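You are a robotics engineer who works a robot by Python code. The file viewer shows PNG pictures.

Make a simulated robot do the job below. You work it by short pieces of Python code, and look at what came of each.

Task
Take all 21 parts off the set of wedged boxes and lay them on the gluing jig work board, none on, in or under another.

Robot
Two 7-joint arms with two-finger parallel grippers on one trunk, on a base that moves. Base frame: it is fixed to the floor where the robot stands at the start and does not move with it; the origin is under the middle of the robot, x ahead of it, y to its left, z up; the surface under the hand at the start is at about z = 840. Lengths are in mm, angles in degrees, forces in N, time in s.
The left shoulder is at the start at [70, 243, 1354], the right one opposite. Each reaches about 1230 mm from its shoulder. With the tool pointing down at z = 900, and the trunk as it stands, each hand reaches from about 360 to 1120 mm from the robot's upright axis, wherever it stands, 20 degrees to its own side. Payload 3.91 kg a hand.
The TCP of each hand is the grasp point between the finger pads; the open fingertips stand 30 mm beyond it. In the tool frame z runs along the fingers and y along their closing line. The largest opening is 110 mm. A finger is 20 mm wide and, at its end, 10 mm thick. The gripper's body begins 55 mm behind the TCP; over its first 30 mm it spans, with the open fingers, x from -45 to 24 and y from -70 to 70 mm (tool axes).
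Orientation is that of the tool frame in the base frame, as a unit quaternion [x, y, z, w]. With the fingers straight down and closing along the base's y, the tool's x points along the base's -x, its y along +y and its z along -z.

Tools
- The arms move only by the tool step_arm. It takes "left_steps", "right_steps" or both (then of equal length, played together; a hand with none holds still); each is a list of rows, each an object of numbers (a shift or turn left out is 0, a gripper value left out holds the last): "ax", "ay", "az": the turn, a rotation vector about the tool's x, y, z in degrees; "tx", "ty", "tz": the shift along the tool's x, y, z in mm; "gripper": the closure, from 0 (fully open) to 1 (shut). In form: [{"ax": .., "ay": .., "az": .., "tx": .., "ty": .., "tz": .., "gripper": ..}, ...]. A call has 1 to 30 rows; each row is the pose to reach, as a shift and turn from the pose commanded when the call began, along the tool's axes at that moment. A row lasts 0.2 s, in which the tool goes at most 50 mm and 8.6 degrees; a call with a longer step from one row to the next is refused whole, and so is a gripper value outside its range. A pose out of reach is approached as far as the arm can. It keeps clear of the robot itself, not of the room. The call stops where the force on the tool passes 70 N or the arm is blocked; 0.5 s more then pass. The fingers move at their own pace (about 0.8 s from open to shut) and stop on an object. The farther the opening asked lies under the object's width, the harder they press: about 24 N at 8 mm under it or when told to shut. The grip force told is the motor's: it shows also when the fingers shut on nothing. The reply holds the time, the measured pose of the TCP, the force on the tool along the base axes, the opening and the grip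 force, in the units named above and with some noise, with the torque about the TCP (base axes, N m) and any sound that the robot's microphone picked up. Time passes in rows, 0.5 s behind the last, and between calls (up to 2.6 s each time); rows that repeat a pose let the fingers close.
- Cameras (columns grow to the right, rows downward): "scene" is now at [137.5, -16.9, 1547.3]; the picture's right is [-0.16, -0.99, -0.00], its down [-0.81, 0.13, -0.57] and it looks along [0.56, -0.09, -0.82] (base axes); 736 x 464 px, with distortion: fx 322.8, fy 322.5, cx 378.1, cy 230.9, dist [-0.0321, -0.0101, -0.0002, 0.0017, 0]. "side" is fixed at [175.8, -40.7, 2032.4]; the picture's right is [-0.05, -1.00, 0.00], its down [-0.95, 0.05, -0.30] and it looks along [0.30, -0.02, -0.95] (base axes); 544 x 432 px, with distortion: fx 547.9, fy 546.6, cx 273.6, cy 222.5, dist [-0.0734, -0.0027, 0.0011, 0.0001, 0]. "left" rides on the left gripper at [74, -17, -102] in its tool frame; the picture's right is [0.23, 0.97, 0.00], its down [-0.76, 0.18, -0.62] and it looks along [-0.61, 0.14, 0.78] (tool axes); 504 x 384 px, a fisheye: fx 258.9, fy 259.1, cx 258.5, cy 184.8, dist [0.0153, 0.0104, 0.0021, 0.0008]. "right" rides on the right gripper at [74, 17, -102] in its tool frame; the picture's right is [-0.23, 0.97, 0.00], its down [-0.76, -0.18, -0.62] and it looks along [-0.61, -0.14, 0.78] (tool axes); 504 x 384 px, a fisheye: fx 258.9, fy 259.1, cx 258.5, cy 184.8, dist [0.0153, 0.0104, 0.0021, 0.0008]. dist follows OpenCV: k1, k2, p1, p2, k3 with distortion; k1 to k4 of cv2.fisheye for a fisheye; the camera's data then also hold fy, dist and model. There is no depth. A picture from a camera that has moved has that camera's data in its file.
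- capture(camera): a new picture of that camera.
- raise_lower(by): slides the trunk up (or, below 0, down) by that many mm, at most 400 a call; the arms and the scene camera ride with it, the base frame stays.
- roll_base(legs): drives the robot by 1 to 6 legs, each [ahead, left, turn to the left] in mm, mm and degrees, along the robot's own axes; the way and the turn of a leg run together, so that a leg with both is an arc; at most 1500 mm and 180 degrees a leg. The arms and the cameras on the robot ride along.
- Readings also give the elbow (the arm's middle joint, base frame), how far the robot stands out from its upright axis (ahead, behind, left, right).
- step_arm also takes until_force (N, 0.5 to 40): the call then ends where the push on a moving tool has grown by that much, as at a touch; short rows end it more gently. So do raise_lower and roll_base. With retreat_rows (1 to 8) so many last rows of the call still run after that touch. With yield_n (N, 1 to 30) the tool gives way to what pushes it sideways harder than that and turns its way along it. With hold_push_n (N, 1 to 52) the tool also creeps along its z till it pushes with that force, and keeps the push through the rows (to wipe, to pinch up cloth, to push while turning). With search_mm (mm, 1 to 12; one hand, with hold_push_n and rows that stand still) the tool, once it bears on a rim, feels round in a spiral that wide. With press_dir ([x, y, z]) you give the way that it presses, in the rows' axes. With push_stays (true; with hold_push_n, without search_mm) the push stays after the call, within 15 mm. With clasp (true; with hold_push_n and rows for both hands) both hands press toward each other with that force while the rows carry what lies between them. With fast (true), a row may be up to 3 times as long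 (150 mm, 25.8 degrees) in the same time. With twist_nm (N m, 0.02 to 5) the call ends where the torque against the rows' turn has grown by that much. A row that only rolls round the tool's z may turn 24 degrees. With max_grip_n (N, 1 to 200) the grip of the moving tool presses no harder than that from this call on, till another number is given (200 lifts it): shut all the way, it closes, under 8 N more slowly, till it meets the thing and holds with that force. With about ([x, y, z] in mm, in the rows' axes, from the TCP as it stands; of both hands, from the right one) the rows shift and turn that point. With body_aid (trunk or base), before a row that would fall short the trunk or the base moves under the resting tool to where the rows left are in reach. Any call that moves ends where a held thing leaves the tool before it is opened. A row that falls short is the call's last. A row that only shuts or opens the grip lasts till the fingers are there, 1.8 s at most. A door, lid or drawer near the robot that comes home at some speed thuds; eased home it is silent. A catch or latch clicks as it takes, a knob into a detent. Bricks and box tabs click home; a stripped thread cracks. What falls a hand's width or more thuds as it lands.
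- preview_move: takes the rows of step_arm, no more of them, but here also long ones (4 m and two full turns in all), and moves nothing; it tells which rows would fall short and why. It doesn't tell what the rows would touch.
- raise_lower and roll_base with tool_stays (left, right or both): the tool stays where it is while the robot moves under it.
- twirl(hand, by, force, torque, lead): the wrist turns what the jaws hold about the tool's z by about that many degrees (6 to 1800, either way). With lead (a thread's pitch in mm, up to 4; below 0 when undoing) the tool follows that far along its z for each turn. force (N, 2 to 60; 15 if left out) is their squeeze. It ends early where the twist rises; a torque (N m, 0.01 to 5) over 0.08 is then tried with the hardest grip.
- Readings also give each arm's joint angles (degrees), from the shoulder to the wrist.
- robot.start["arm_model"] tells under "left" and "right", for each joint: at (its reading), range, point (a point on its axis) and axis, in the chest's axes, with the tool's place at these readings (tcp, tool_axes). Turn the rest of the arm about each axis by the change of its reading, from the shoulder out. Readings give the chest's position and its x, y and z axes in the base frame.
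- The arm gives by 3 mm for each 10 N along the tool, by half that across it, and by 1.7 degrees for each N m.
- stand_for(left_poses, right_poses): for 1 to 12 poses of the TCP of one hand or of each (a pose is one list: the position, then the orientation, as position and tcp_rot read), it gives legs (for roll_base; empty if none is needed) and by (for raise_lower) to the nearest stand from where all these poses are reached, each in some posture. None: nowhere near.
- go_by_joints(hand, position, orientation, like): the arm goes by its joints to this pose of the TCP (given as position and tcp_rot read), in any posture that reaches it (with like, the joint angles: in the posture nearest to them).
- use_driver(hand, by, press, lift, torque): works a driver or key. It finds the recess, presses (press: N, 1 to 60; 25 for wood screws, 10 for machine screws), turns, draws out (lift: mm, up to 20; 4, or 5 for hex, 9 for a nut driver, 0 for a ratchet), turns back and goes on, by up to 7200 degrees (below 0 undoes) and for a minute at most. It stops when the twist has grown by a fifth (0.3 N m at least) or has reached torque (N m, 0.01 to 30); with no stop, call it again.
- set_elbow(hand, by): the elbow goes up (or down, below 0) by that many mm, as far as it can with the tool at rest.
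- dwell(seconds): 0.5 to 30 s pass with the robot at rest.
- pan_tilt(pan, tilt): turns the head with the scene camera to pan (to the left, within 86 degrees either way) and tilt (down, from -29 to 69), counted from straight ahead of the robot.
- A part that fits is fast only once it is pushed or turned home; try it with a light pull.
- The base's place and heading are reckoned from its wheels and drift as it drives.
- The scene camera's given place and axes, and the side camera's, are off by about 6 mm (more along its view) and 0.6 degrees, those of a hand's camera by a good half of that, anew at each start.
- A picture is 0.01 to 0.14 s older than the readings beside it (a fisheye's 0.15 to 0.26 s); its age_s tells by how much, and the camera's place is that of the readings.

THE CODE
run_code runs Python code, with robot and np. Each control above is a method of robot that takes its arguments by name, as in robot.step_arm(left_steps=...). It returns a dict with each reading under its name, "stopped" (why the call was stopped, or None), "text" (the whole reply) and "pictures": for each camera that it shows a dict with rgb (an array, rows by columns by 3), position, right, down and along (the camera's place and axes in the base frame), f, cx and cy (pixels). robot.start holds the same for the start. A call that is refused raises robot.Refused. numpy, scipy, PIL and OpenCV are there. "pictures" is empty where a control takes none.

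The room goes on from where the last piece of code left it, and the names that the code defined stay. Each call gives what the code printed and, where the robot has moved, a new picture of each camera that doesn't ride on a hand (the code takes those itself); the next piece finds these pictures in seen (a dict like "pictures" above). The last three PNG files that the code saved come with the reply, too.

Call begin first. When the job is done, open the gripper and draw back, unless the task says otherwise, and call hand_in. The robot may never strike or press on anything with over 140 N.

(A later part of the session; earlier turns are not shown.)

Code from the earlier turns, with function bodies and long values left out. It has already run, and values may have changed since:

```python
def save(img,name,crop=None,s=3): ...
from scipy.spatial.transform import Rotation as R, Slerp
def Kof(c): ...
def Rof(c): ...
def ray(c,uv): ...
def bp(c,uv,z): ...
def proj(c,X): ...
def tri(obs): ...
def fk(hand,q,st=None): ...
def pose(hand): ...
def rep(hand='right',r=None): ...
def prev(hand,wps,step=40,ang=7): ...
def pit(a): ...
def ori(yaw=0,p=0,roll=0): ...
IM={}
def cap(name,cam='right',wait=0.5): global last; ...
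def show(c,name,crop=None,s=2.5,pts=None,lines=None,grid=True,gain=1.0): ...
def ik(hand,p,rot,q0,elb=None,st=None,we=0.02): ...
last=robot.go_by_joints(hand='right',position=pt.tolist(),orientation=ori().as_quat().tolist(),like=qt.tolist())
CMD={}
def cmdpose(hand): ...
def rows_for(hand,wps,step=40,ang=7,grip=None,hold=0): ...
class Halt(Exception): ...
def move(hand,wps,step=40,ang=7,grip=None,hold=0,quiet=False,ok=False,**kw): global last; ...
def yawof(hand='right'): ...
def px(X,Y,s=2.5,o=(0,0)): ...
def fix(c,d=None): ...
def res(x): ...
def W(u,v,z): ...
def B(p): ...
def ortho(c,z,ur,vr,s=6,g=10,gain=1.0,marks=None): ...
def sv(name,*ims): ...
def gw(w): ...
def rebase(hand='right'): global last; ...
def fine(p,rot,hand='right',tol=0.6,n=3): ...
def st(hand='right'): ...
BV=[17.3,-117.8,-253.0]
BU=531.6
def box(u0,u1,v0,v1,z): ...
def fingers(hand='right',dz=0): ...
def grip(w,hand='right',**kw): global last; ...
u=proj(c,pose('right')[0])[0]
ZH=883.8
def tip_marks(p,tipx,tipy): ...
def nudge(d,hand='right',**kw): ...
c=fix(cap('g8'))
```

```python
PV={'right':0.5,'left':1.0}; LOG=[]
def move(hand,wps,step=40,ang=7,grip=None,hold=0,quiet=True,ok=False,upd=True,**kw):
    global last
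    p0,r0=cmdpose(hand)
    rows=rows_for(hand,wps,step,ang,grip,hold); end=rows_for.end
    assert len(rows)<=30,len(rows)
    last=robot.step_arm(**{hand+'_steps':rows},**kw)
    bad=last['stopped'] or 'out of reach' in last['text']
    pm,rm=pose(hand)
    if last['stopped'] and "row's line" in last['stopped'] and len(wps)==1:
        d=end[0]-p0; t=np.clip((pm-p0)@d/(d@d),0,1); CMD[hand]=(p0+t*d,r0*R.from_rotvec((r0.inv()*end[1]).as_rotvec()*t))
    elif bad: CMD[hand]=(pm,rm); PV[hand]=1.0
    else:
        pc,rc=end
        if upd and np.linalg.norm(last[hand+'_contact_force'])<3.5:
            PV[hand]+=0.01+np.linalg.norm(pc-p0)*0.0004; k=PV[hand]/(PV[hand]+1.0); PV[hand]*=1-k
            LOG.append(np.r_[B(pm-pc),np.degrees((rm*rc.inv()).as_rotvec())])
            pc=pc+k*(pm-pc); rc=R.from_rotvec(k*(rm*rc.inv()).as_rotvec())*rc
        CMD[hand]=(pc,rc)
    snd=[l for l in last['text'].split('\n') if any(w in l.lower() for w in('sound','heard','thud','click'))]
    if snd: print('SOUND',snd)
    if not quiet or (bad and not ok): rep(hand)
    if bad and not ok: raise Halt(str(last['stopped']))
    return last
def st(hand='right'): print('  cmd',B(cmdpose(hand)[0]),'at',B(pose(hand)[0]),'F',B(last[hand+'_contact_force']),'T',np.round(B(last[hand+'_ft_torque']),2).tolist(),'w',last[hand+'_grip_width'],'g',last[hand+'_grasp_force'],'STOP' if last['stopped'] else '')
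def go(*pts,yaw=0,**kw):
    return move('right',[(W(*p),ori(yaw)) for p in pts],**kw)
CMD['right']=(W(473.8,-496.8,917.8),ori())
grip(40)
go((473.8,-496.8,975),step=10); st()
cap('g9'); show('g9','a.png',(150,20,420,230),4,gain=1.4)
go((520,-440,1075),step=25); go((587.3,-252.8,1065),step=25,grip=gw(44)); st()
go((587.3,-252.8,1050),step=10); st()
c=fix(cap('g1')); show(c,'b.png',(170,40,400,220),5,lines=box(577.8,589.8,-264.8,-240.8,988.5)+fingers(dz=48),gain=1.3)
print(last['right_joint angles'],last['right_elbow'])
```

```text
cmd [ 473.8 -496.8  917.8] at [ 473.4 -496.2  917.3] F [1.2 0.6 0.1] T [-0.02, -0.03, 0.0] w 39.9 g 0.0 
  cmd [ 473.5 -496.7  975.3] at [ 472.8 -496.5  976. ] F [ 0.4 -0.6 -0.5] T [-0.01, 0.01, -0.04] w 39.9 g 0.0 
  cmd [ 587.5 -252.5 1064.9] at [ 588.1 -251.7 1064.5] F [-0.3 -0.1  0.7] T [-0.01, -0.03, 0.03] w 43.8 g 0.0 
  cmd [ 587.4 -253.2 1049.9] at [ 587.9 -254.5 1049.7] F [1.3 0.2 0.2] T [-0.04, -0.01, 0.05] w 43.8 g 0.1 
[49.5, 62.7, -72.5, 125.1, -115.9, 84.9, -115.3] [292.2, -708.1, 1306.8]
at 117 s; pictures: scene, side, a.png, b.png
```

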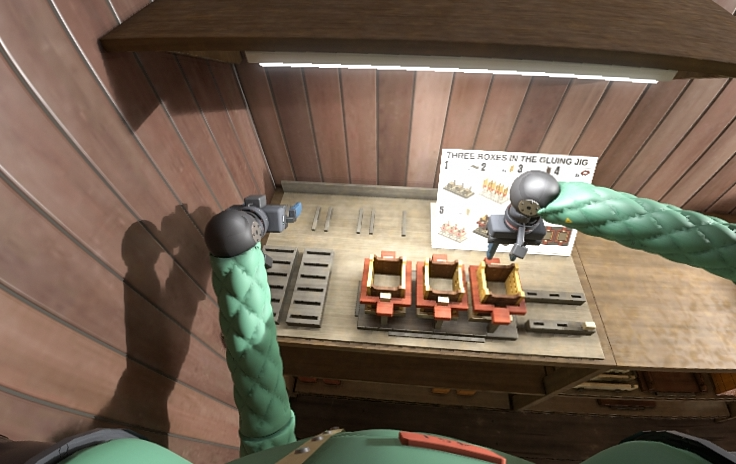

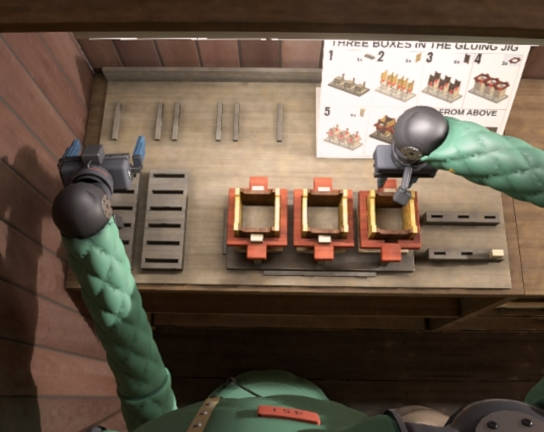

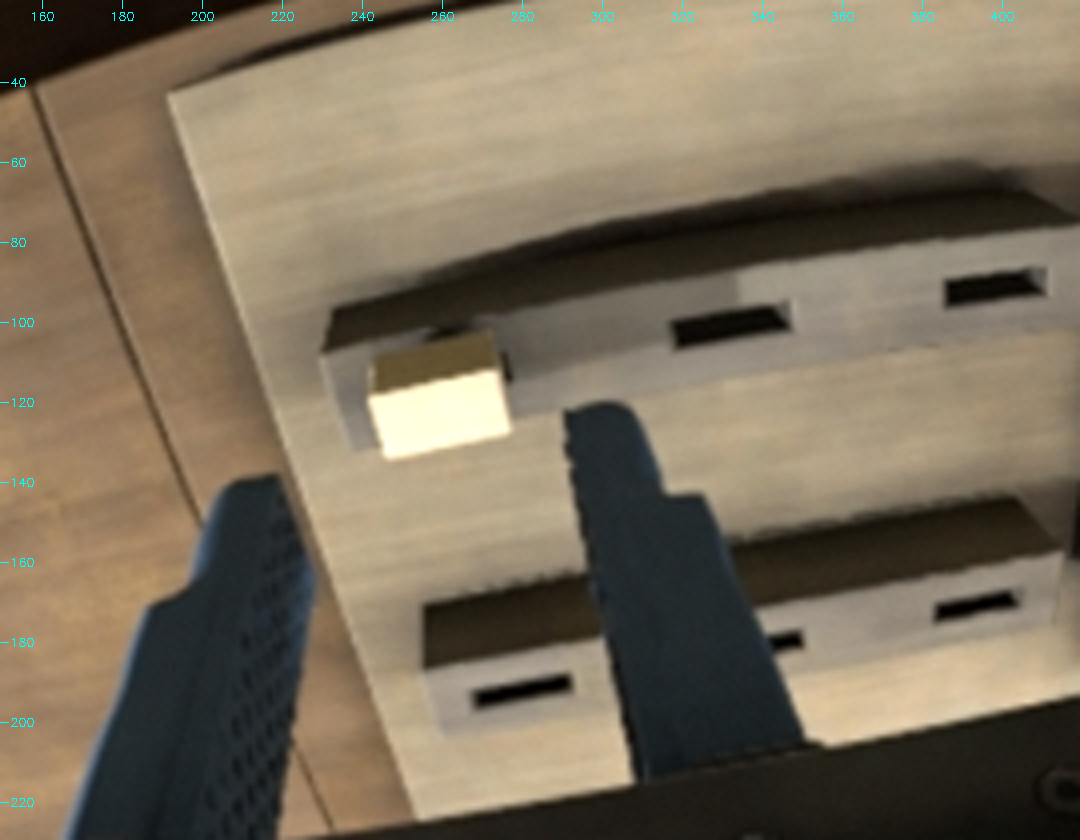

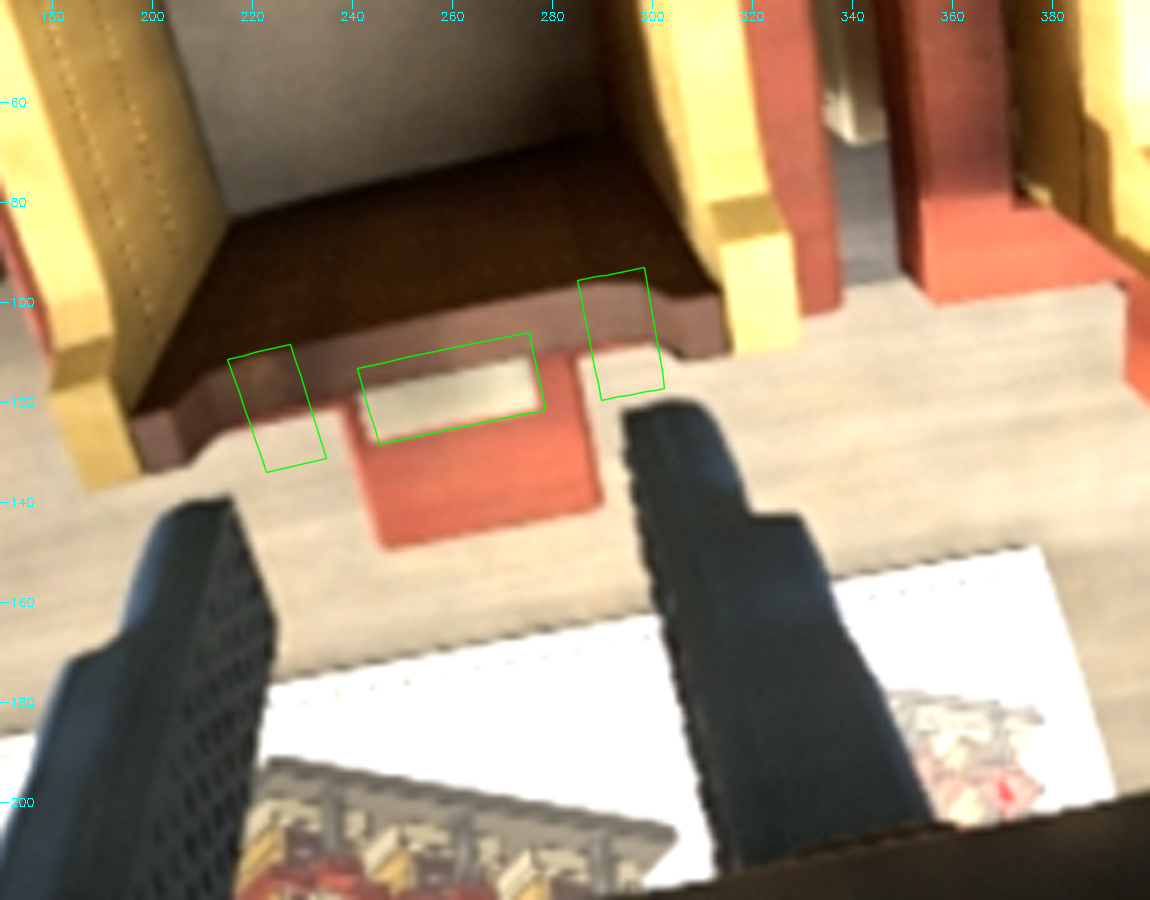

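```python
x=robot.capture(camera='right'); c=x['pictures']['right']; pp=np.array(x['right_position']); rq=R.from_quat(x['right_tcp_rot'])
print(rq.inv().apply(c['position']-pp), (rq.inv().as_matrix()@Rof(c)).round(3).tolist())
MP=rq.inv().apply(c['position']-pp); MR=rq.inv().as_matrix()@Rof(c)
def pick_wedge(i,side):
    u=BU+side*56.1; v=BV[i]
    go((u,v,1050),step=10)
    go((u,v,1002),step=5,until_force=4); st()
    grip(0)
    assert 21<last['right_grip_width']<25
    g=B(cmdpose('right')[0])
    go((u,v,1010),step=1.5,until_force=15); st()
    go((u,v,1045),step=5,until_force=8)
    go((u,v,1090),step=12); st()
    return g
g=pick_wedge(2,1)
go((574,-400,1085),step=25); go((574,-497.5,975),step=20); go((574,-497.5,953),step=6); st()
c=fix(cap('g8')); 
sv('a.png',ortho(c,ZH,(550,585),(-525,-470),16,g=5,gain=1.5))
show(c,'b.png',(200,80,320,180),9,gain=1.5)
```

```text
Traceback (most recent call last):
  File "code28", line 2, in <module>
    x=robot.capture(camera='right'); c=x['pictures']['right']; pp=np.array(x['right_position']); rq=R.from_quat(x['right_tcp_rot'])
                                                                           ~^^^^^^^^^^^^^^^^^^
KeyError: 'right_position'
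at 117 s; pictures: none, as the robot has not moved
```

```python
print(x.keys())
pp,rq=pose('right')
print(rq.inv().apply(c['position']-pp), (rq.inv().as_matrix()@Rof(c)).round(3).tolist())
def pick_wedge(i,side):
    u=BU+side*56.1; v=BV[i]
    go((u,v,1050),step=10)
    go((u,v,1002),step=5,until_force=4); st()
    grip(0)
    assert 21<last['right_grip_width']<25
    g=B(cmdpose('right')[0])
    go((u,v,1010),step=1.5,until_force=15); st()
    go((u,v,1045),step=5,until_force=8)
    go((u,v,1090),step=12); st()
    return g
g=pick_wedge(2,1)
go((574,-400,1085),step=25); go((574,-497.5,975),step=20); go((574,-497.5,953),step=6); st()
c=fix(cap('g8')); 
pp,rq=pose('right')
print(rq.inv().apply(IM['g8']['position']-pp), (rq.inv().as_matrix()@Rof(IM['g8'])).round(3).tolist())
sv('a.png',ortho(c,ZH,(550,585),(-525,-470),16,g=5,gain=1.5))
show(c,'b.png',(200,80,320,180),9,gain=1.5)
```

```text
dict_keys(['stopped', 'text', 'taken', 'pictures'])
[  75.    16.6 -101.4] [[-0.227, -0.761, -0.608], [0.974, -0.178, -0.141], [-0.001, -0.624, 0.782]]
  cmd [ 587.5 -253.2 1002.1] at [ 586.8 -254.2 1002.8] F [-0.8 -1.   0.4] T [0.02, 0.0, 0.0] w 43.8 g 0.2 
  cmd [ 587.5 -253.2 1002.1] at [ 586.5 -254.2 1002.9] F [-1.2 -1.   0.6] T [0.03, 0.01, -0.05] w 23.2 g 23.6 
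  cmd [ 587.7 -252.9 1009.9] at [ 587.9 -252.1 1009.3] F [ 0.4 -0.3  0.4] T [0.01, 0.02, 0.01] w 23.2 g 23.9 
  cmd [ 587.4 -252.9 1090. ] at [ 586.1 -252.6 1090. ] F [ 0.1 -1.1 -0.7] T [0.0, -0.01, 0.01] w 23.2 g 24.2 
  cmd [ 573.9 -497.2  952.9] at [ 573.6 -495.9  952.7] F [-0.1  0.2  0.4] T [-0.01, -0.04, 0.02] w 23.2 g 23.8 
[  73.4   16.3 -102. ] [[-0.229, -0.76, -0.608], [0.973, -0.18, -0.142], [-0.001, -0.624, 0.781]]
at 131 s; pictures: scene, side, a.png, b.png
```

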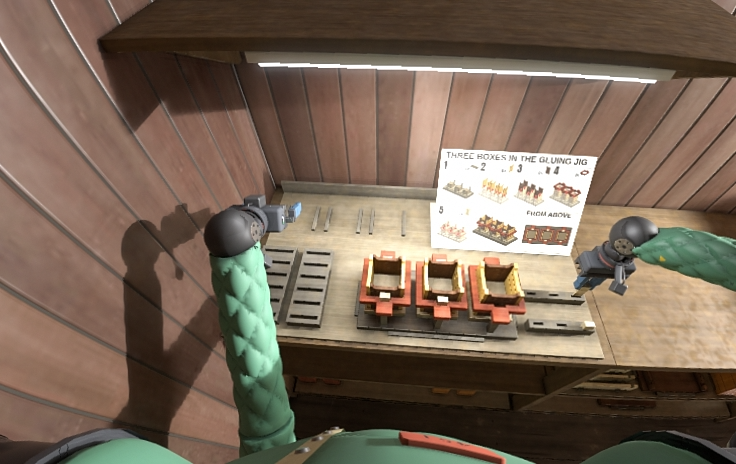

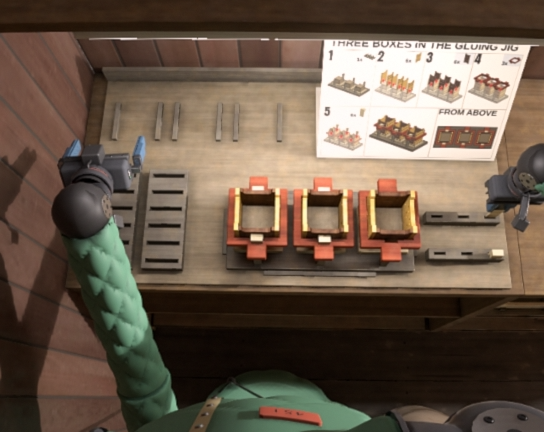

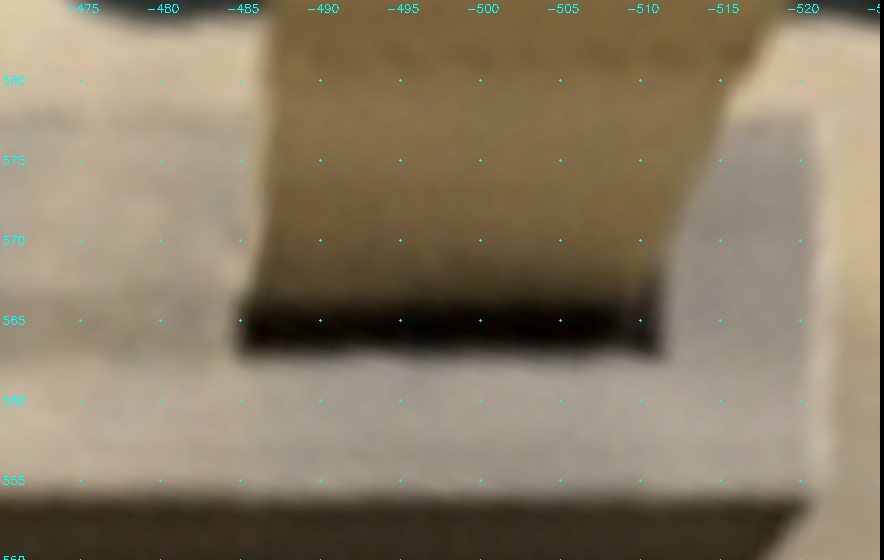

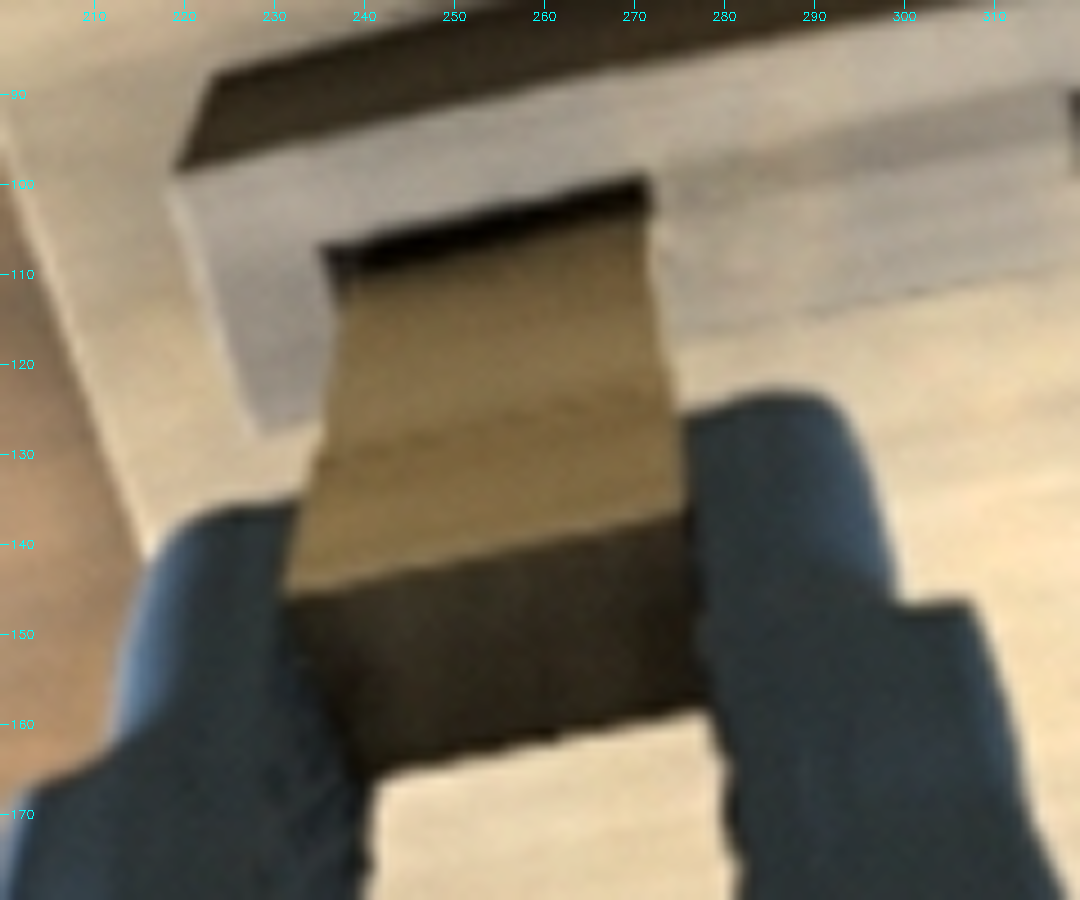

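```python
def seat_wedge():
    b=B(cmdpose('right')[0])
    go((b[0],b[1],941),step=1.5,until_force=2.5,ok=True); st()
    if last['stopped']:
        nudge((0,0,4)); c=fix(cap('g8')); show(c,'b.png',(200,80,320,180),9,gain=1.5); raise Halt('rim')
    b=B(cmdpose('right')[0])
    go((b[0],b[1],914),step=1.5,until_force=3.5,ok=True); st()
    z=pose('right')[0][2]
    if not (last['stopped'] and z<922): 
        c=fix(cap('g8')); show(c,'b.png',(200,80,320,180),9,gain=1.5); raise Halt('depth')
    grip(40)
    go((b[0],b[1],975),step=10)
def hover_wedge(side,v):
    u=473.5 if side<0 else 573.6
    vv=min(v,-410)
    go((u,vv,1085),step=25); go((u,vv,1000),step=20); go((u,v,965),step=12,until_force=6); go((u,v,953),step=6,until_force=4); st()
    c=fix(cap('g8')); u0=481 if side<0 else 566
    sv('a.png',ortho(c,ZH,(u0-16,u0+19),(v-28,v+27),16,g=5,gain=1.5))
def to_wedge(i,side):
    b=B(cmdpose('right')[0])
    if b[2]<1060: go((b[0],min(b[1],-410),1000),(b[0],min(b[1],-410),1075),step=20)
    go((BU+side*56.1,BV[i],1070),step=25,grip=gw(44)); print(last['right_joint angles'],last['right_elbow'])
seat_wedge()
to_wedge(1,-1); pick_wedge(1,-1); hover_wedge(-1,-437.3)
```

```text
cmd [ 573.9 -497.3  940.8] at [ 573.7 -498.1  939.7] F [ 0.4  0.1 -0.2] T [0.02, 0.01, 0.04] w 23.2 g 24.0 
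  cmd [ 573.9 -497.3  917.5] at [ 575.  -497.5  917.5] F [ 0.6 -1.2  0. ] T [0.03, 0.0, 0.01] w 23.2 g 23.5 STOP
  cmd [ 573.9 -497.3  917.5] at [ 575.  -497.5  917.7] F [-0.7 -0.1  0.5] T [-0.01, -0.05, -0.01] w 40.1 g 0.1 
[47.4, 50.5, -75.2, 136.8, -122.3, 95.5, -94.6] [348.0, -637.7, 1230.7]
  cmd [ 475.6 -117.9 1001.9] at [ 476.1 -118.1 1001.3] F [-0.1  0.1  0.6] T [-0.0, 0.03, -0.02] w 43.8 g 0.1 
  cmd [ 475.6 -117.9 1001.9] at [ 476.1 -117.7 1001.8] F [-0.7 -0.1  0.4] T [0.02, 0.03, 0.02] w 23.1 g 23.8 
  cmd [ 475.8 -117.9 1010.2] at [ 477.1 -118.1 1011.2] F [ 0.3 -0.6  1.4] T [-0.01, -0.01, 0.01] w 23.1 g 24.0 
  cmd [ 475.4 -118.  1090. ] at [ 474.9 -118.7 1090. ] F [0.4 0.5 0.8] T [0.01, 0.01, 0.01] w 23.1 g 24.2 
  cmd [ 473.6 -437.4  953.1] at [ 473.8 -437.6  953.4] F [-0.7  0.3  0.1] T [0.0, -0.01, 0.04] w 23.1 g 24.2
at 161 s; pictures: scene, side, a.png
```

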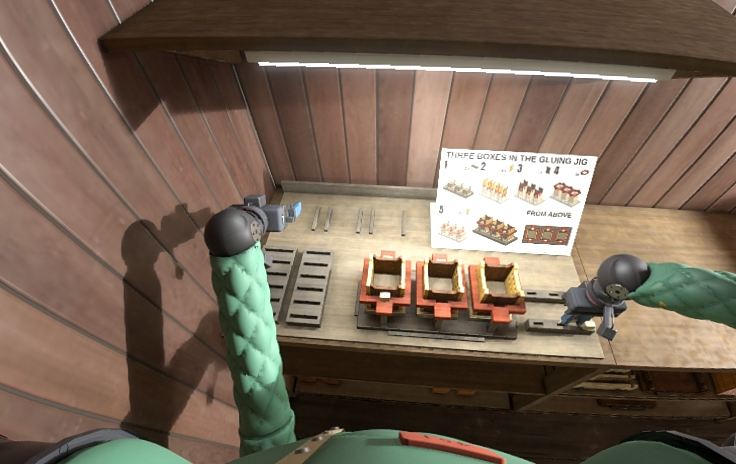

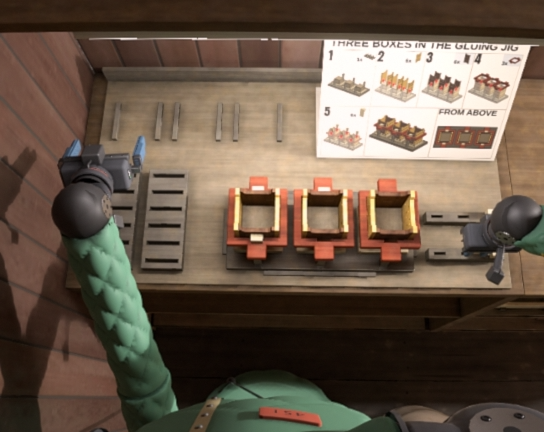

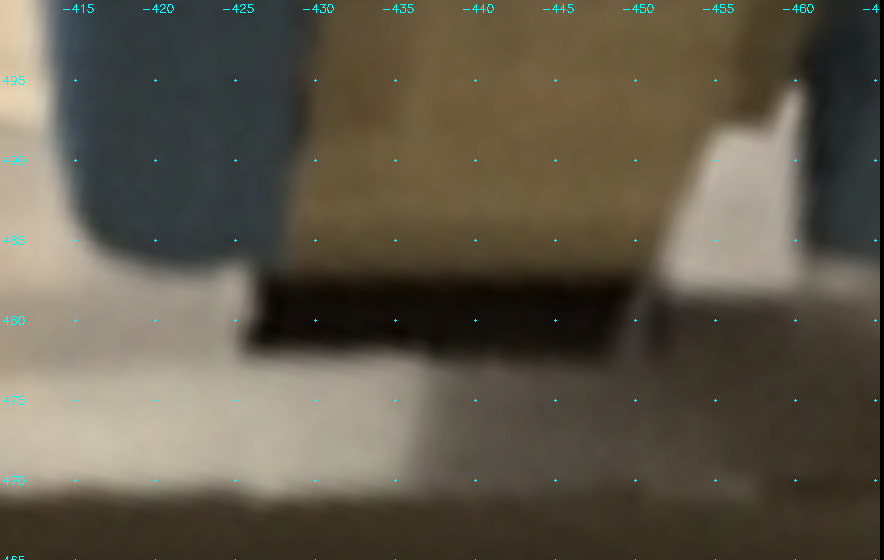

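```python
nudge((-0.8,0,-1)); seat_wedge()
to_wedge(1,1); pick_wedge(1,1); hover_wedge(1,-437.3)
```

```text
cmd [ 472.8 -437.1  952. ] at [ 473.2 -435.8  951.9] F [-0.2  0.2  0.4] T [0.03, 0.04, -0.01] w 23.1 g 24.3 
  cmd [ 472.9 -437.1  941. ] at [ 473.2 -436.8  941. ] F [-0.3  0.4 -0.6] T [-0.01, 0.02, 0.0] w 23.1 g 24.2 
  cmd [ 472.9 -437.1  918.9] at [ 473.8 -436.6  918.9] F [ 0.4  0.4 -0.3] T [-0.0, 0.01, 0.0] w 23.1 g 24.3 STOP
  cmd [ 472.9 -437.1  918.9] at [ 473.8 -436.7  918.7] F [ 0.4 -0.8  0. ] T [0.01, 0.02, 0.01] w 40.2 g 0.1 
[51.6, 48.0, -72.1, 124.5, -117.4, 94.1, -104.2] [382.8, -621.8, 1245.8]
  cmd [ 587.5 -117.9 1002. ] at [ 586.9 -118.2 1002.1] F [0.1 0.3 0. ] T [-0.01, 0.03, 0.0] w 44.1 g 0.1 
  cmd [ 587.5 -117.9 1002. ] at [ 587.8 -118.  1003.3] F [ 0.3 -0.1  1.4] T [0.02, 0.0, 0.02] w 22.9 g 24.5 
  cmd [ 587.6 -118.  1009.9] at [ 587.1 -119.  1009.4] F [-0.6 -0.2 -0.1] T [-0.01, 0.02, -0.01] w 22.9 g 24.2 
  cmd [ 588.  -117.8 1090. ] at [ 589.3 -118.1 1089.9] F [0.1 0.2 0.5] T [0.01, 0.01, -0.01] w 22.9 g 24.2 
  cmd [ 574.1 -437.3  953. ] at [ 576.2 -437.1  953.2] F [-0.1 -0.5  0.2] T [-0.0, 0.01, -0.04] w 22.9 g 24.1
at 192 s; pictures: scene, side, a.png
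```

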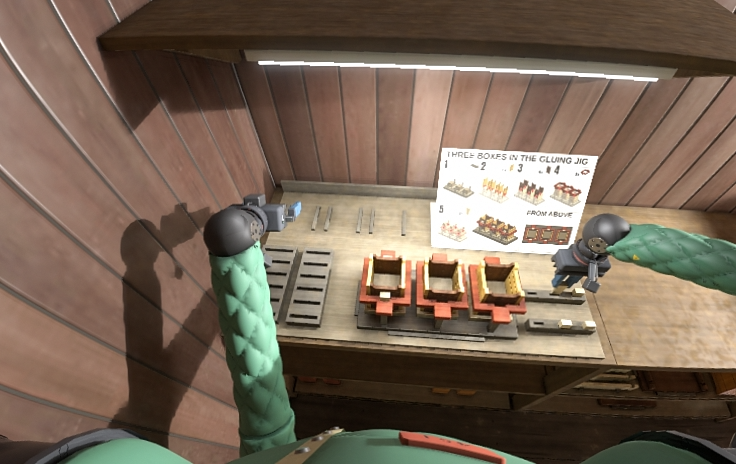

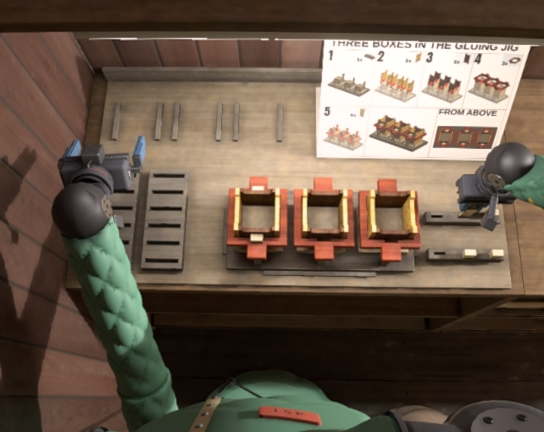

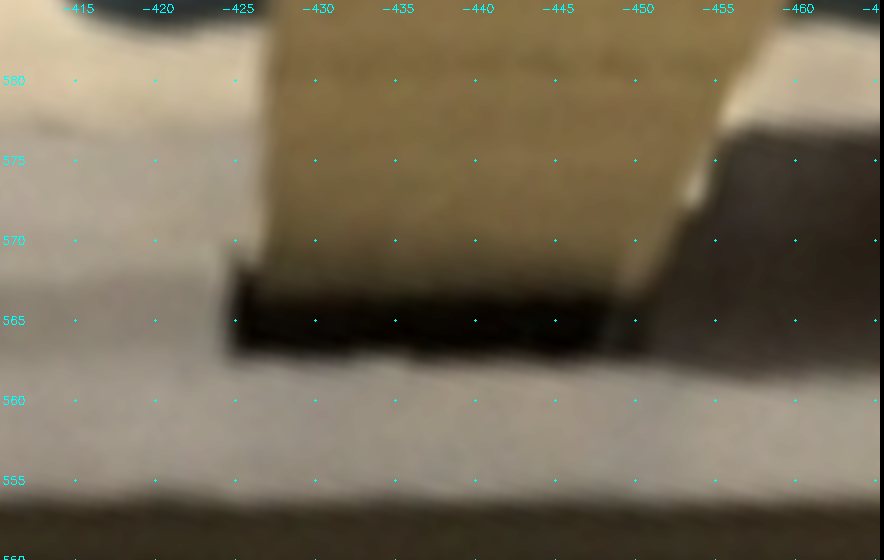

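```python
nudge((-0.4,0,-1)); seat_wedge()
to_wedge(0,-1); pick_wedge(0,-1); hover_wedge(-1,-377.0)
c=robot.capture(camera='scene')['pictures']['scene']; u=proj(c,pose('right')[0])[0]; show(c,'c.png',(u[0]-70,u[1]-70,u[0]+60,u[1]+40),8)
```

```text
cmd [ 573.7 -437.4  952. ] at [ 574.3 -438.1  951.6] F [ 0.9 -0.5 -0.1] T [-0.01, -0.0, 0.02] w 22.9 g 24.1 
  cmd [ 573.7 -437.4  947. ] at [ 573.4 -437.4  947. ] F [-0.2  0.6  0.6] T [0.02, -0.01, 0.03] w 22.9 g 23.9 STOP
  cmd [ 573.8 -437.3  951.2] at [ 574.  -436.7  952.7] F [ 0.2 -0.5 -0.1] T [-0.01, -0.0, 0.01] w 22.9 g 24.1 
Traceback (most recent call last):
  File "code32", line 2, in <module>
    nudge((-0.4,0,-1)); seat_wedge()
                        ~~~~~~~~~~^^
  File "code30", line 6, in seat_wedge
    nudge((0,0,4)); c=fix(cap('g8')); show(c,'b.png',(200,80,320,180),9,gain=1.5); raise Halt('rim')
                                                                                   ^^^^^^^^^^^^^^^^^
Halt: rim
at 195 s; pictures: scene, side, b.png
```

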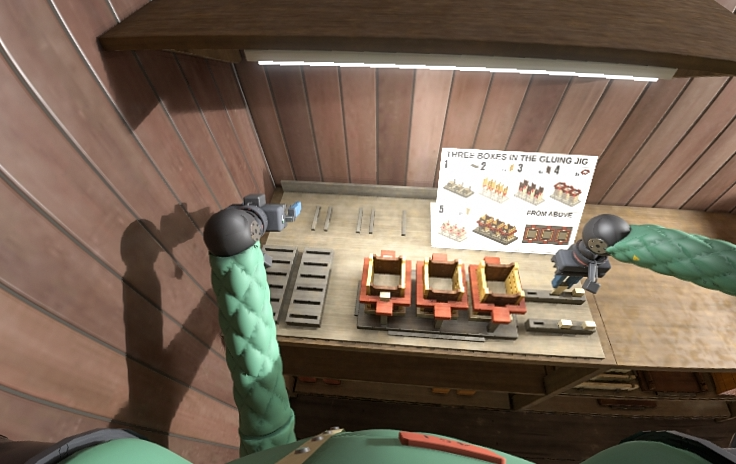

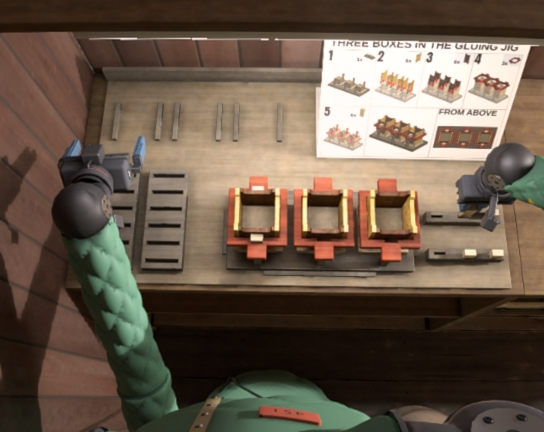

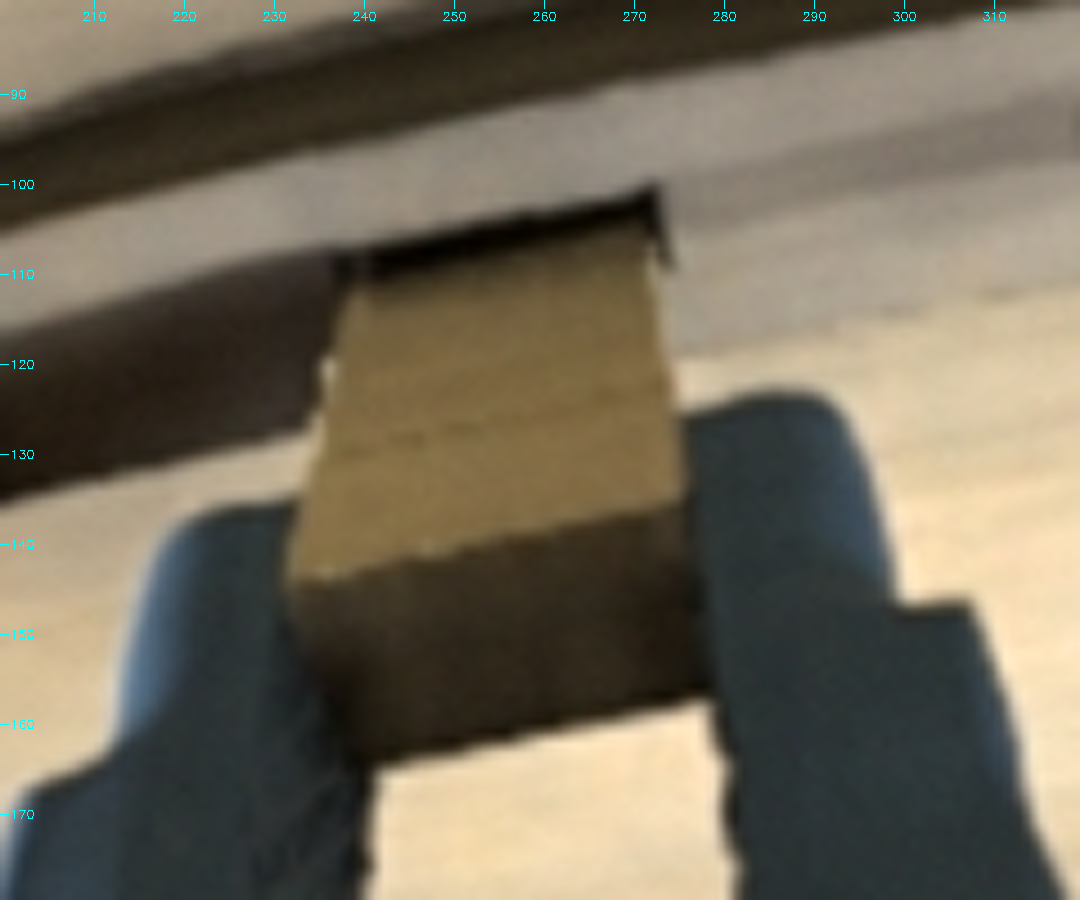

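```python
nudge((-0.3,0.8,0)); seat_wedge()
to_wedge(0,-1); pick_wedge(0,-1); hover_wedge(-1,-376.7)
c=robot.capture(camera='scene')['pictures']['scene']; u=proj(c,pose('right')[0])[0]; show(c,'c.png',(u[0]-70,u[1]-70,u[0]+60,u[1]+40),8)
```

```text
cmd [ 573.6 -436.5  951.4] at [ 574.2 -436.8  952.7] F [ 0.5 -0.3  0.7] T [-0.02, -0.01, 0.01] w 22.9 g 23.8 
  cmd [ 573.4 -436.7  941.2] at [ 571.9 -437.6  942.2] F [-0.1  0.4  0.1] T [0.04, 0.01, 0.02] w 22.9 g 23.8 
  cmd [ 573.4 -436.7  918.7] at [ 573.8 -437.4  918.7] F [-1.2 -0.2 -0.2] T [0.03, -0.01, 0.0] w 22.9 g 23.9 STOP
  cmd [ 573.4 -436.7  918.7] at [ 573.8 -437.4  918.9] F [ 0.3  1.  -0.4] T [0.03, 0.03, -0.02] w 40.1 g 0.1 
[50.3, 33.0, -78.3, 130.3, -123.1, 102.0, -85.6] [437.0, -508.1, 1179.7]
  cmd [ 475.8   17.5 1001.5] at [477.2  18.3 999.6] F [-0.9  0.1  0. ] T [-0.01, 0.01, -0.02] w 44.0 g 0.0 
  cmd [ 475.8   17.5 1001.5] at [ 477.2   17.8 1000.6] F [-0.7 -0.3  1.2] T [0.01, 0.01, 0.06] w 22.9 g 23.9 
  cmd [ 475.7   17.2 1010. ] at [ 476.6   16.6 1010. ] F [-0.4  0.1  0.9] T [0.03, 0.01, -0.03] w 22.9 g 23.7 
  cmd [ 475.6   17.  1089.8] at [ 476.4   15.6 1088.8] F [ 0.3 -0.6 -0.1] T [0.03, -0.04, 0.03] w 22.9 g 23.7 
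  cmd [ 473.5 -376.6  952.9] at [ 473.5 -376.   952.6] F [-0.9  0.6  0.2] T [0.01, 0.01, 0.0] w 22.9 g 23.9
at 228 s; pictures: scene, side, a.png, c.png
```

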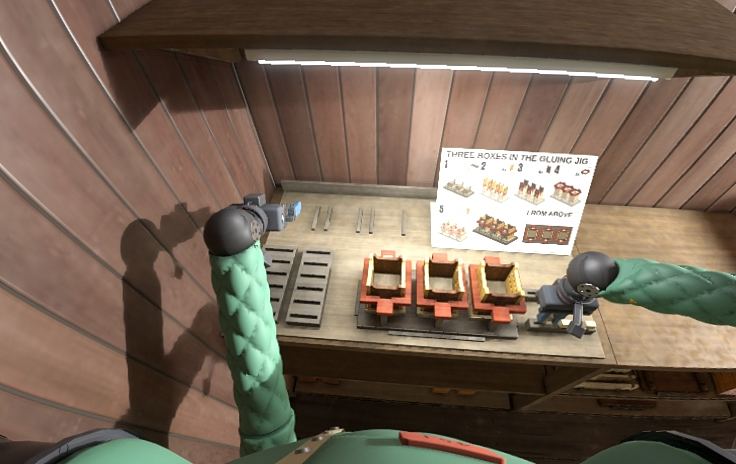

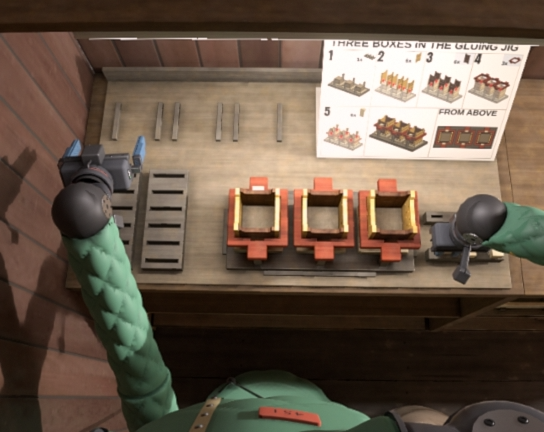

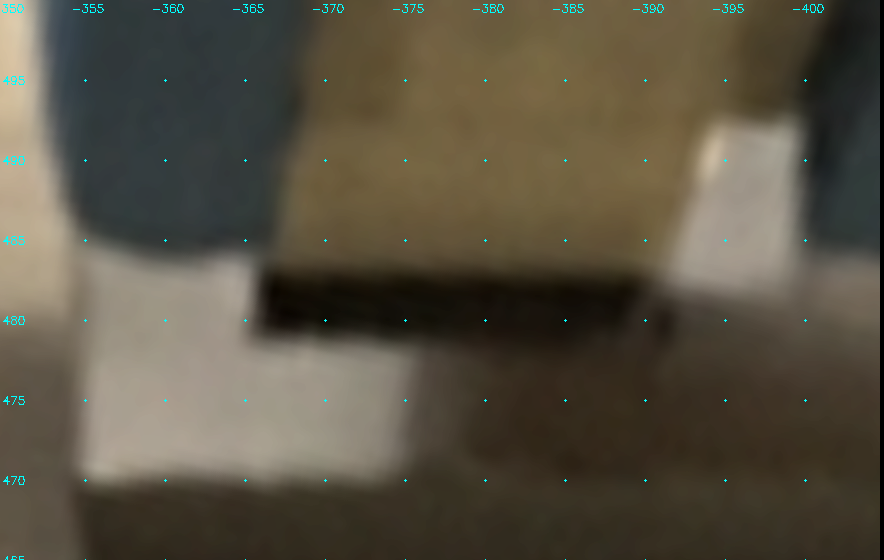

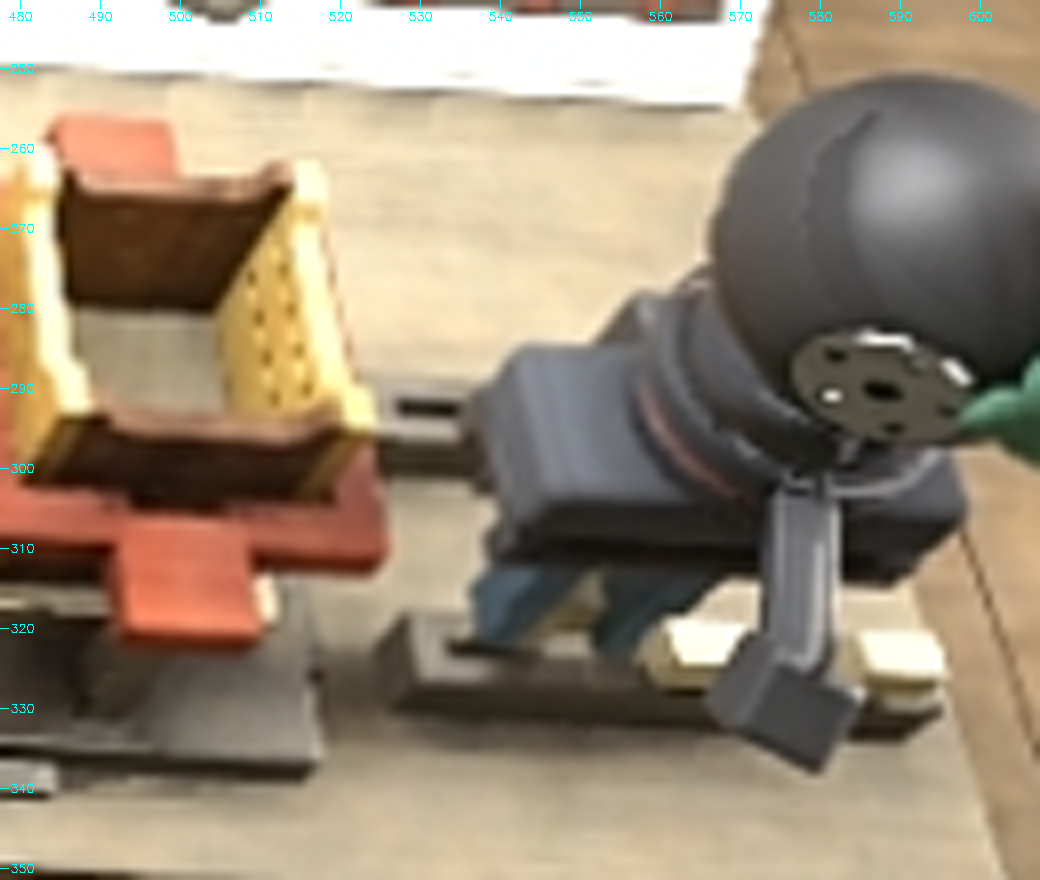

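```python
nudge((-0.2,0,-1)); seat_wedge()
to_wedge(0,1); pick_wedge(0,1); hover_wedge(1,-376.7)
```

```text
cmd [ 473.3 -376.5  952. ] at [ 473.5 -376.   952.2] F [ 0.3  1.2 -0.8] T [-0.03, -0.0, -0.01] w 22.9 g 23.7 
  cmd [ 473.3 -376.4  941. ] at [ 473.1 -376.2  941. ] F [ 0.5  0.3 -0.5] T [-0.01, 0.01, 0.0] w 22.9 g 23.4 
  cmd [ 473.3 -376.4  921.8] at [ 474.6 -375.3  921.8] F [ 0.5 -1.1 -0.2] T [0.03, -0.05, 0.03] w 22.9 g 24.0 STOP
  cmd [ 473.3 -376.4  921.8] at [ 473.1 -376.8  922.6] F [-0.3  0.3  0.4] T [-0.02, -0.0, 0.01] w 40.3 g 0.0 
[57.5, 33.4, -79.0, 119.0, -117.6, 96.2, -94.4] [472.3, -508.2, 1232.4]
  cmd [ 587.8   16.8 1002. ] at [ 588.3   14.7 1001.8] F [ 0.3 -0.6 -0.4] T [0.02, -0.02, 0.02] w 44.2 g 0.1 
  cmd [ 587.8   16.8 1002. ] at [ 588.5   14.7 1002.2] F [ 0.5  0.4 -0.8] T [0.0, -0.01, -0.02] w 23.0 g 24.2 
  cmd [ 587.9   17.2 1009.9] at [ 588.9   16.8 1009.7] F [ 0.2 -0.1  0.8] T [-0.01, -0.01, -0.01] w 23.0 g 23.9 
  cmd [ 587.7   17.3 1090.1] at [ 587.8   17.3 1090.6] F [-0.7  0.  -0.2] T [0.01, -0.01, 0.03] w 23.0 g 24.6 
  cmd [ 573.6 -376.7  953. ] at [ 573.5 -376.9  952.9] F [ 0.1 -0.8 -1.1] T [-0.0, 0.01, 0.01] w 23.0 g 23.8
at 261 s; pictures: scene, side, a.png
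```

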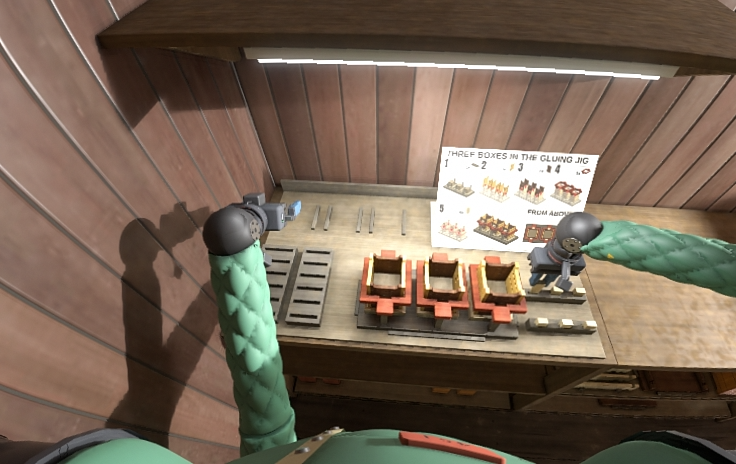

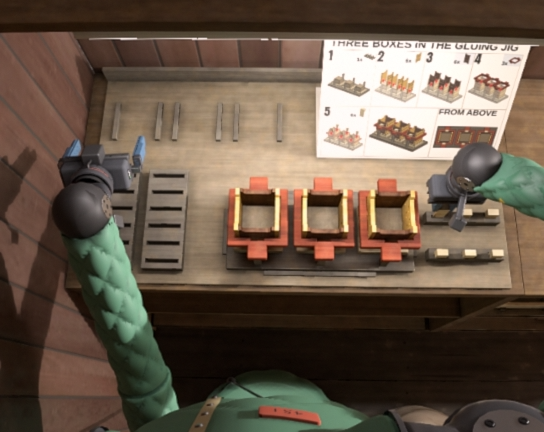

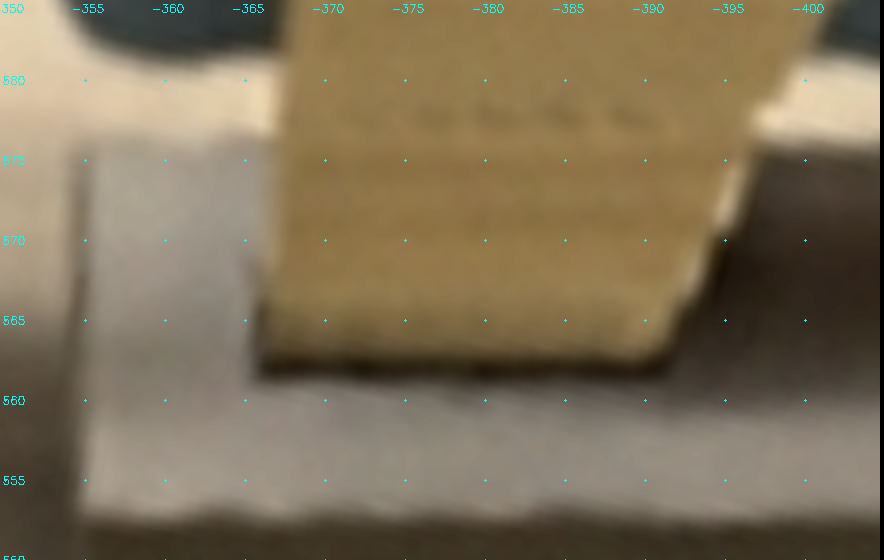

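```python
nudge((2.1,-0.2,-1)); seat_wedge()
go((540,-430,1000),step=20); cap('k1')
go((490,-440,990),step=20); cap('k2')
show('k2','a.png',(120,20,420,230),4,gain=1.2)
sv('b.png',ortho(fix(IM['k1']),904.5,(460,590),(-520,-355),4),ortho(fix(IM['k2']),904.5,(460,590),(-520,-355),4))
```

```text
cmd [ 575.8 -376.9  952. ] at [ 576.5 -377.   952.1] F [-0.5  0.2 -0.5] T [0.01, 0.01, -0.02] w 23.0 g 23.8 
  cmd [ 575.9 -376.8  940.9] at [ 576.3 -375.9  940.3] F [0.1 0.5 1. ] T [-0.02, 0.02, -0.02] w 23.0 g 24.1 
  cmd [ 575.9 -376.8  917.7] at [ 575.8 -376.5  917.7] F [ 0.6 -0.1  0.1] T [-0.03, 0.02, -0.02] w 23.0 g 24.9 STOP
  cmd [ 575.9 -376.8  917.7] at [ 575.5 -376.5  918. ] F [-0.6  0.1  0.6] T [-0.04, 0.02, 0.0] w 40.1 g 0.0
at 274 s; pictures: scene, side, a.png, b.png
```

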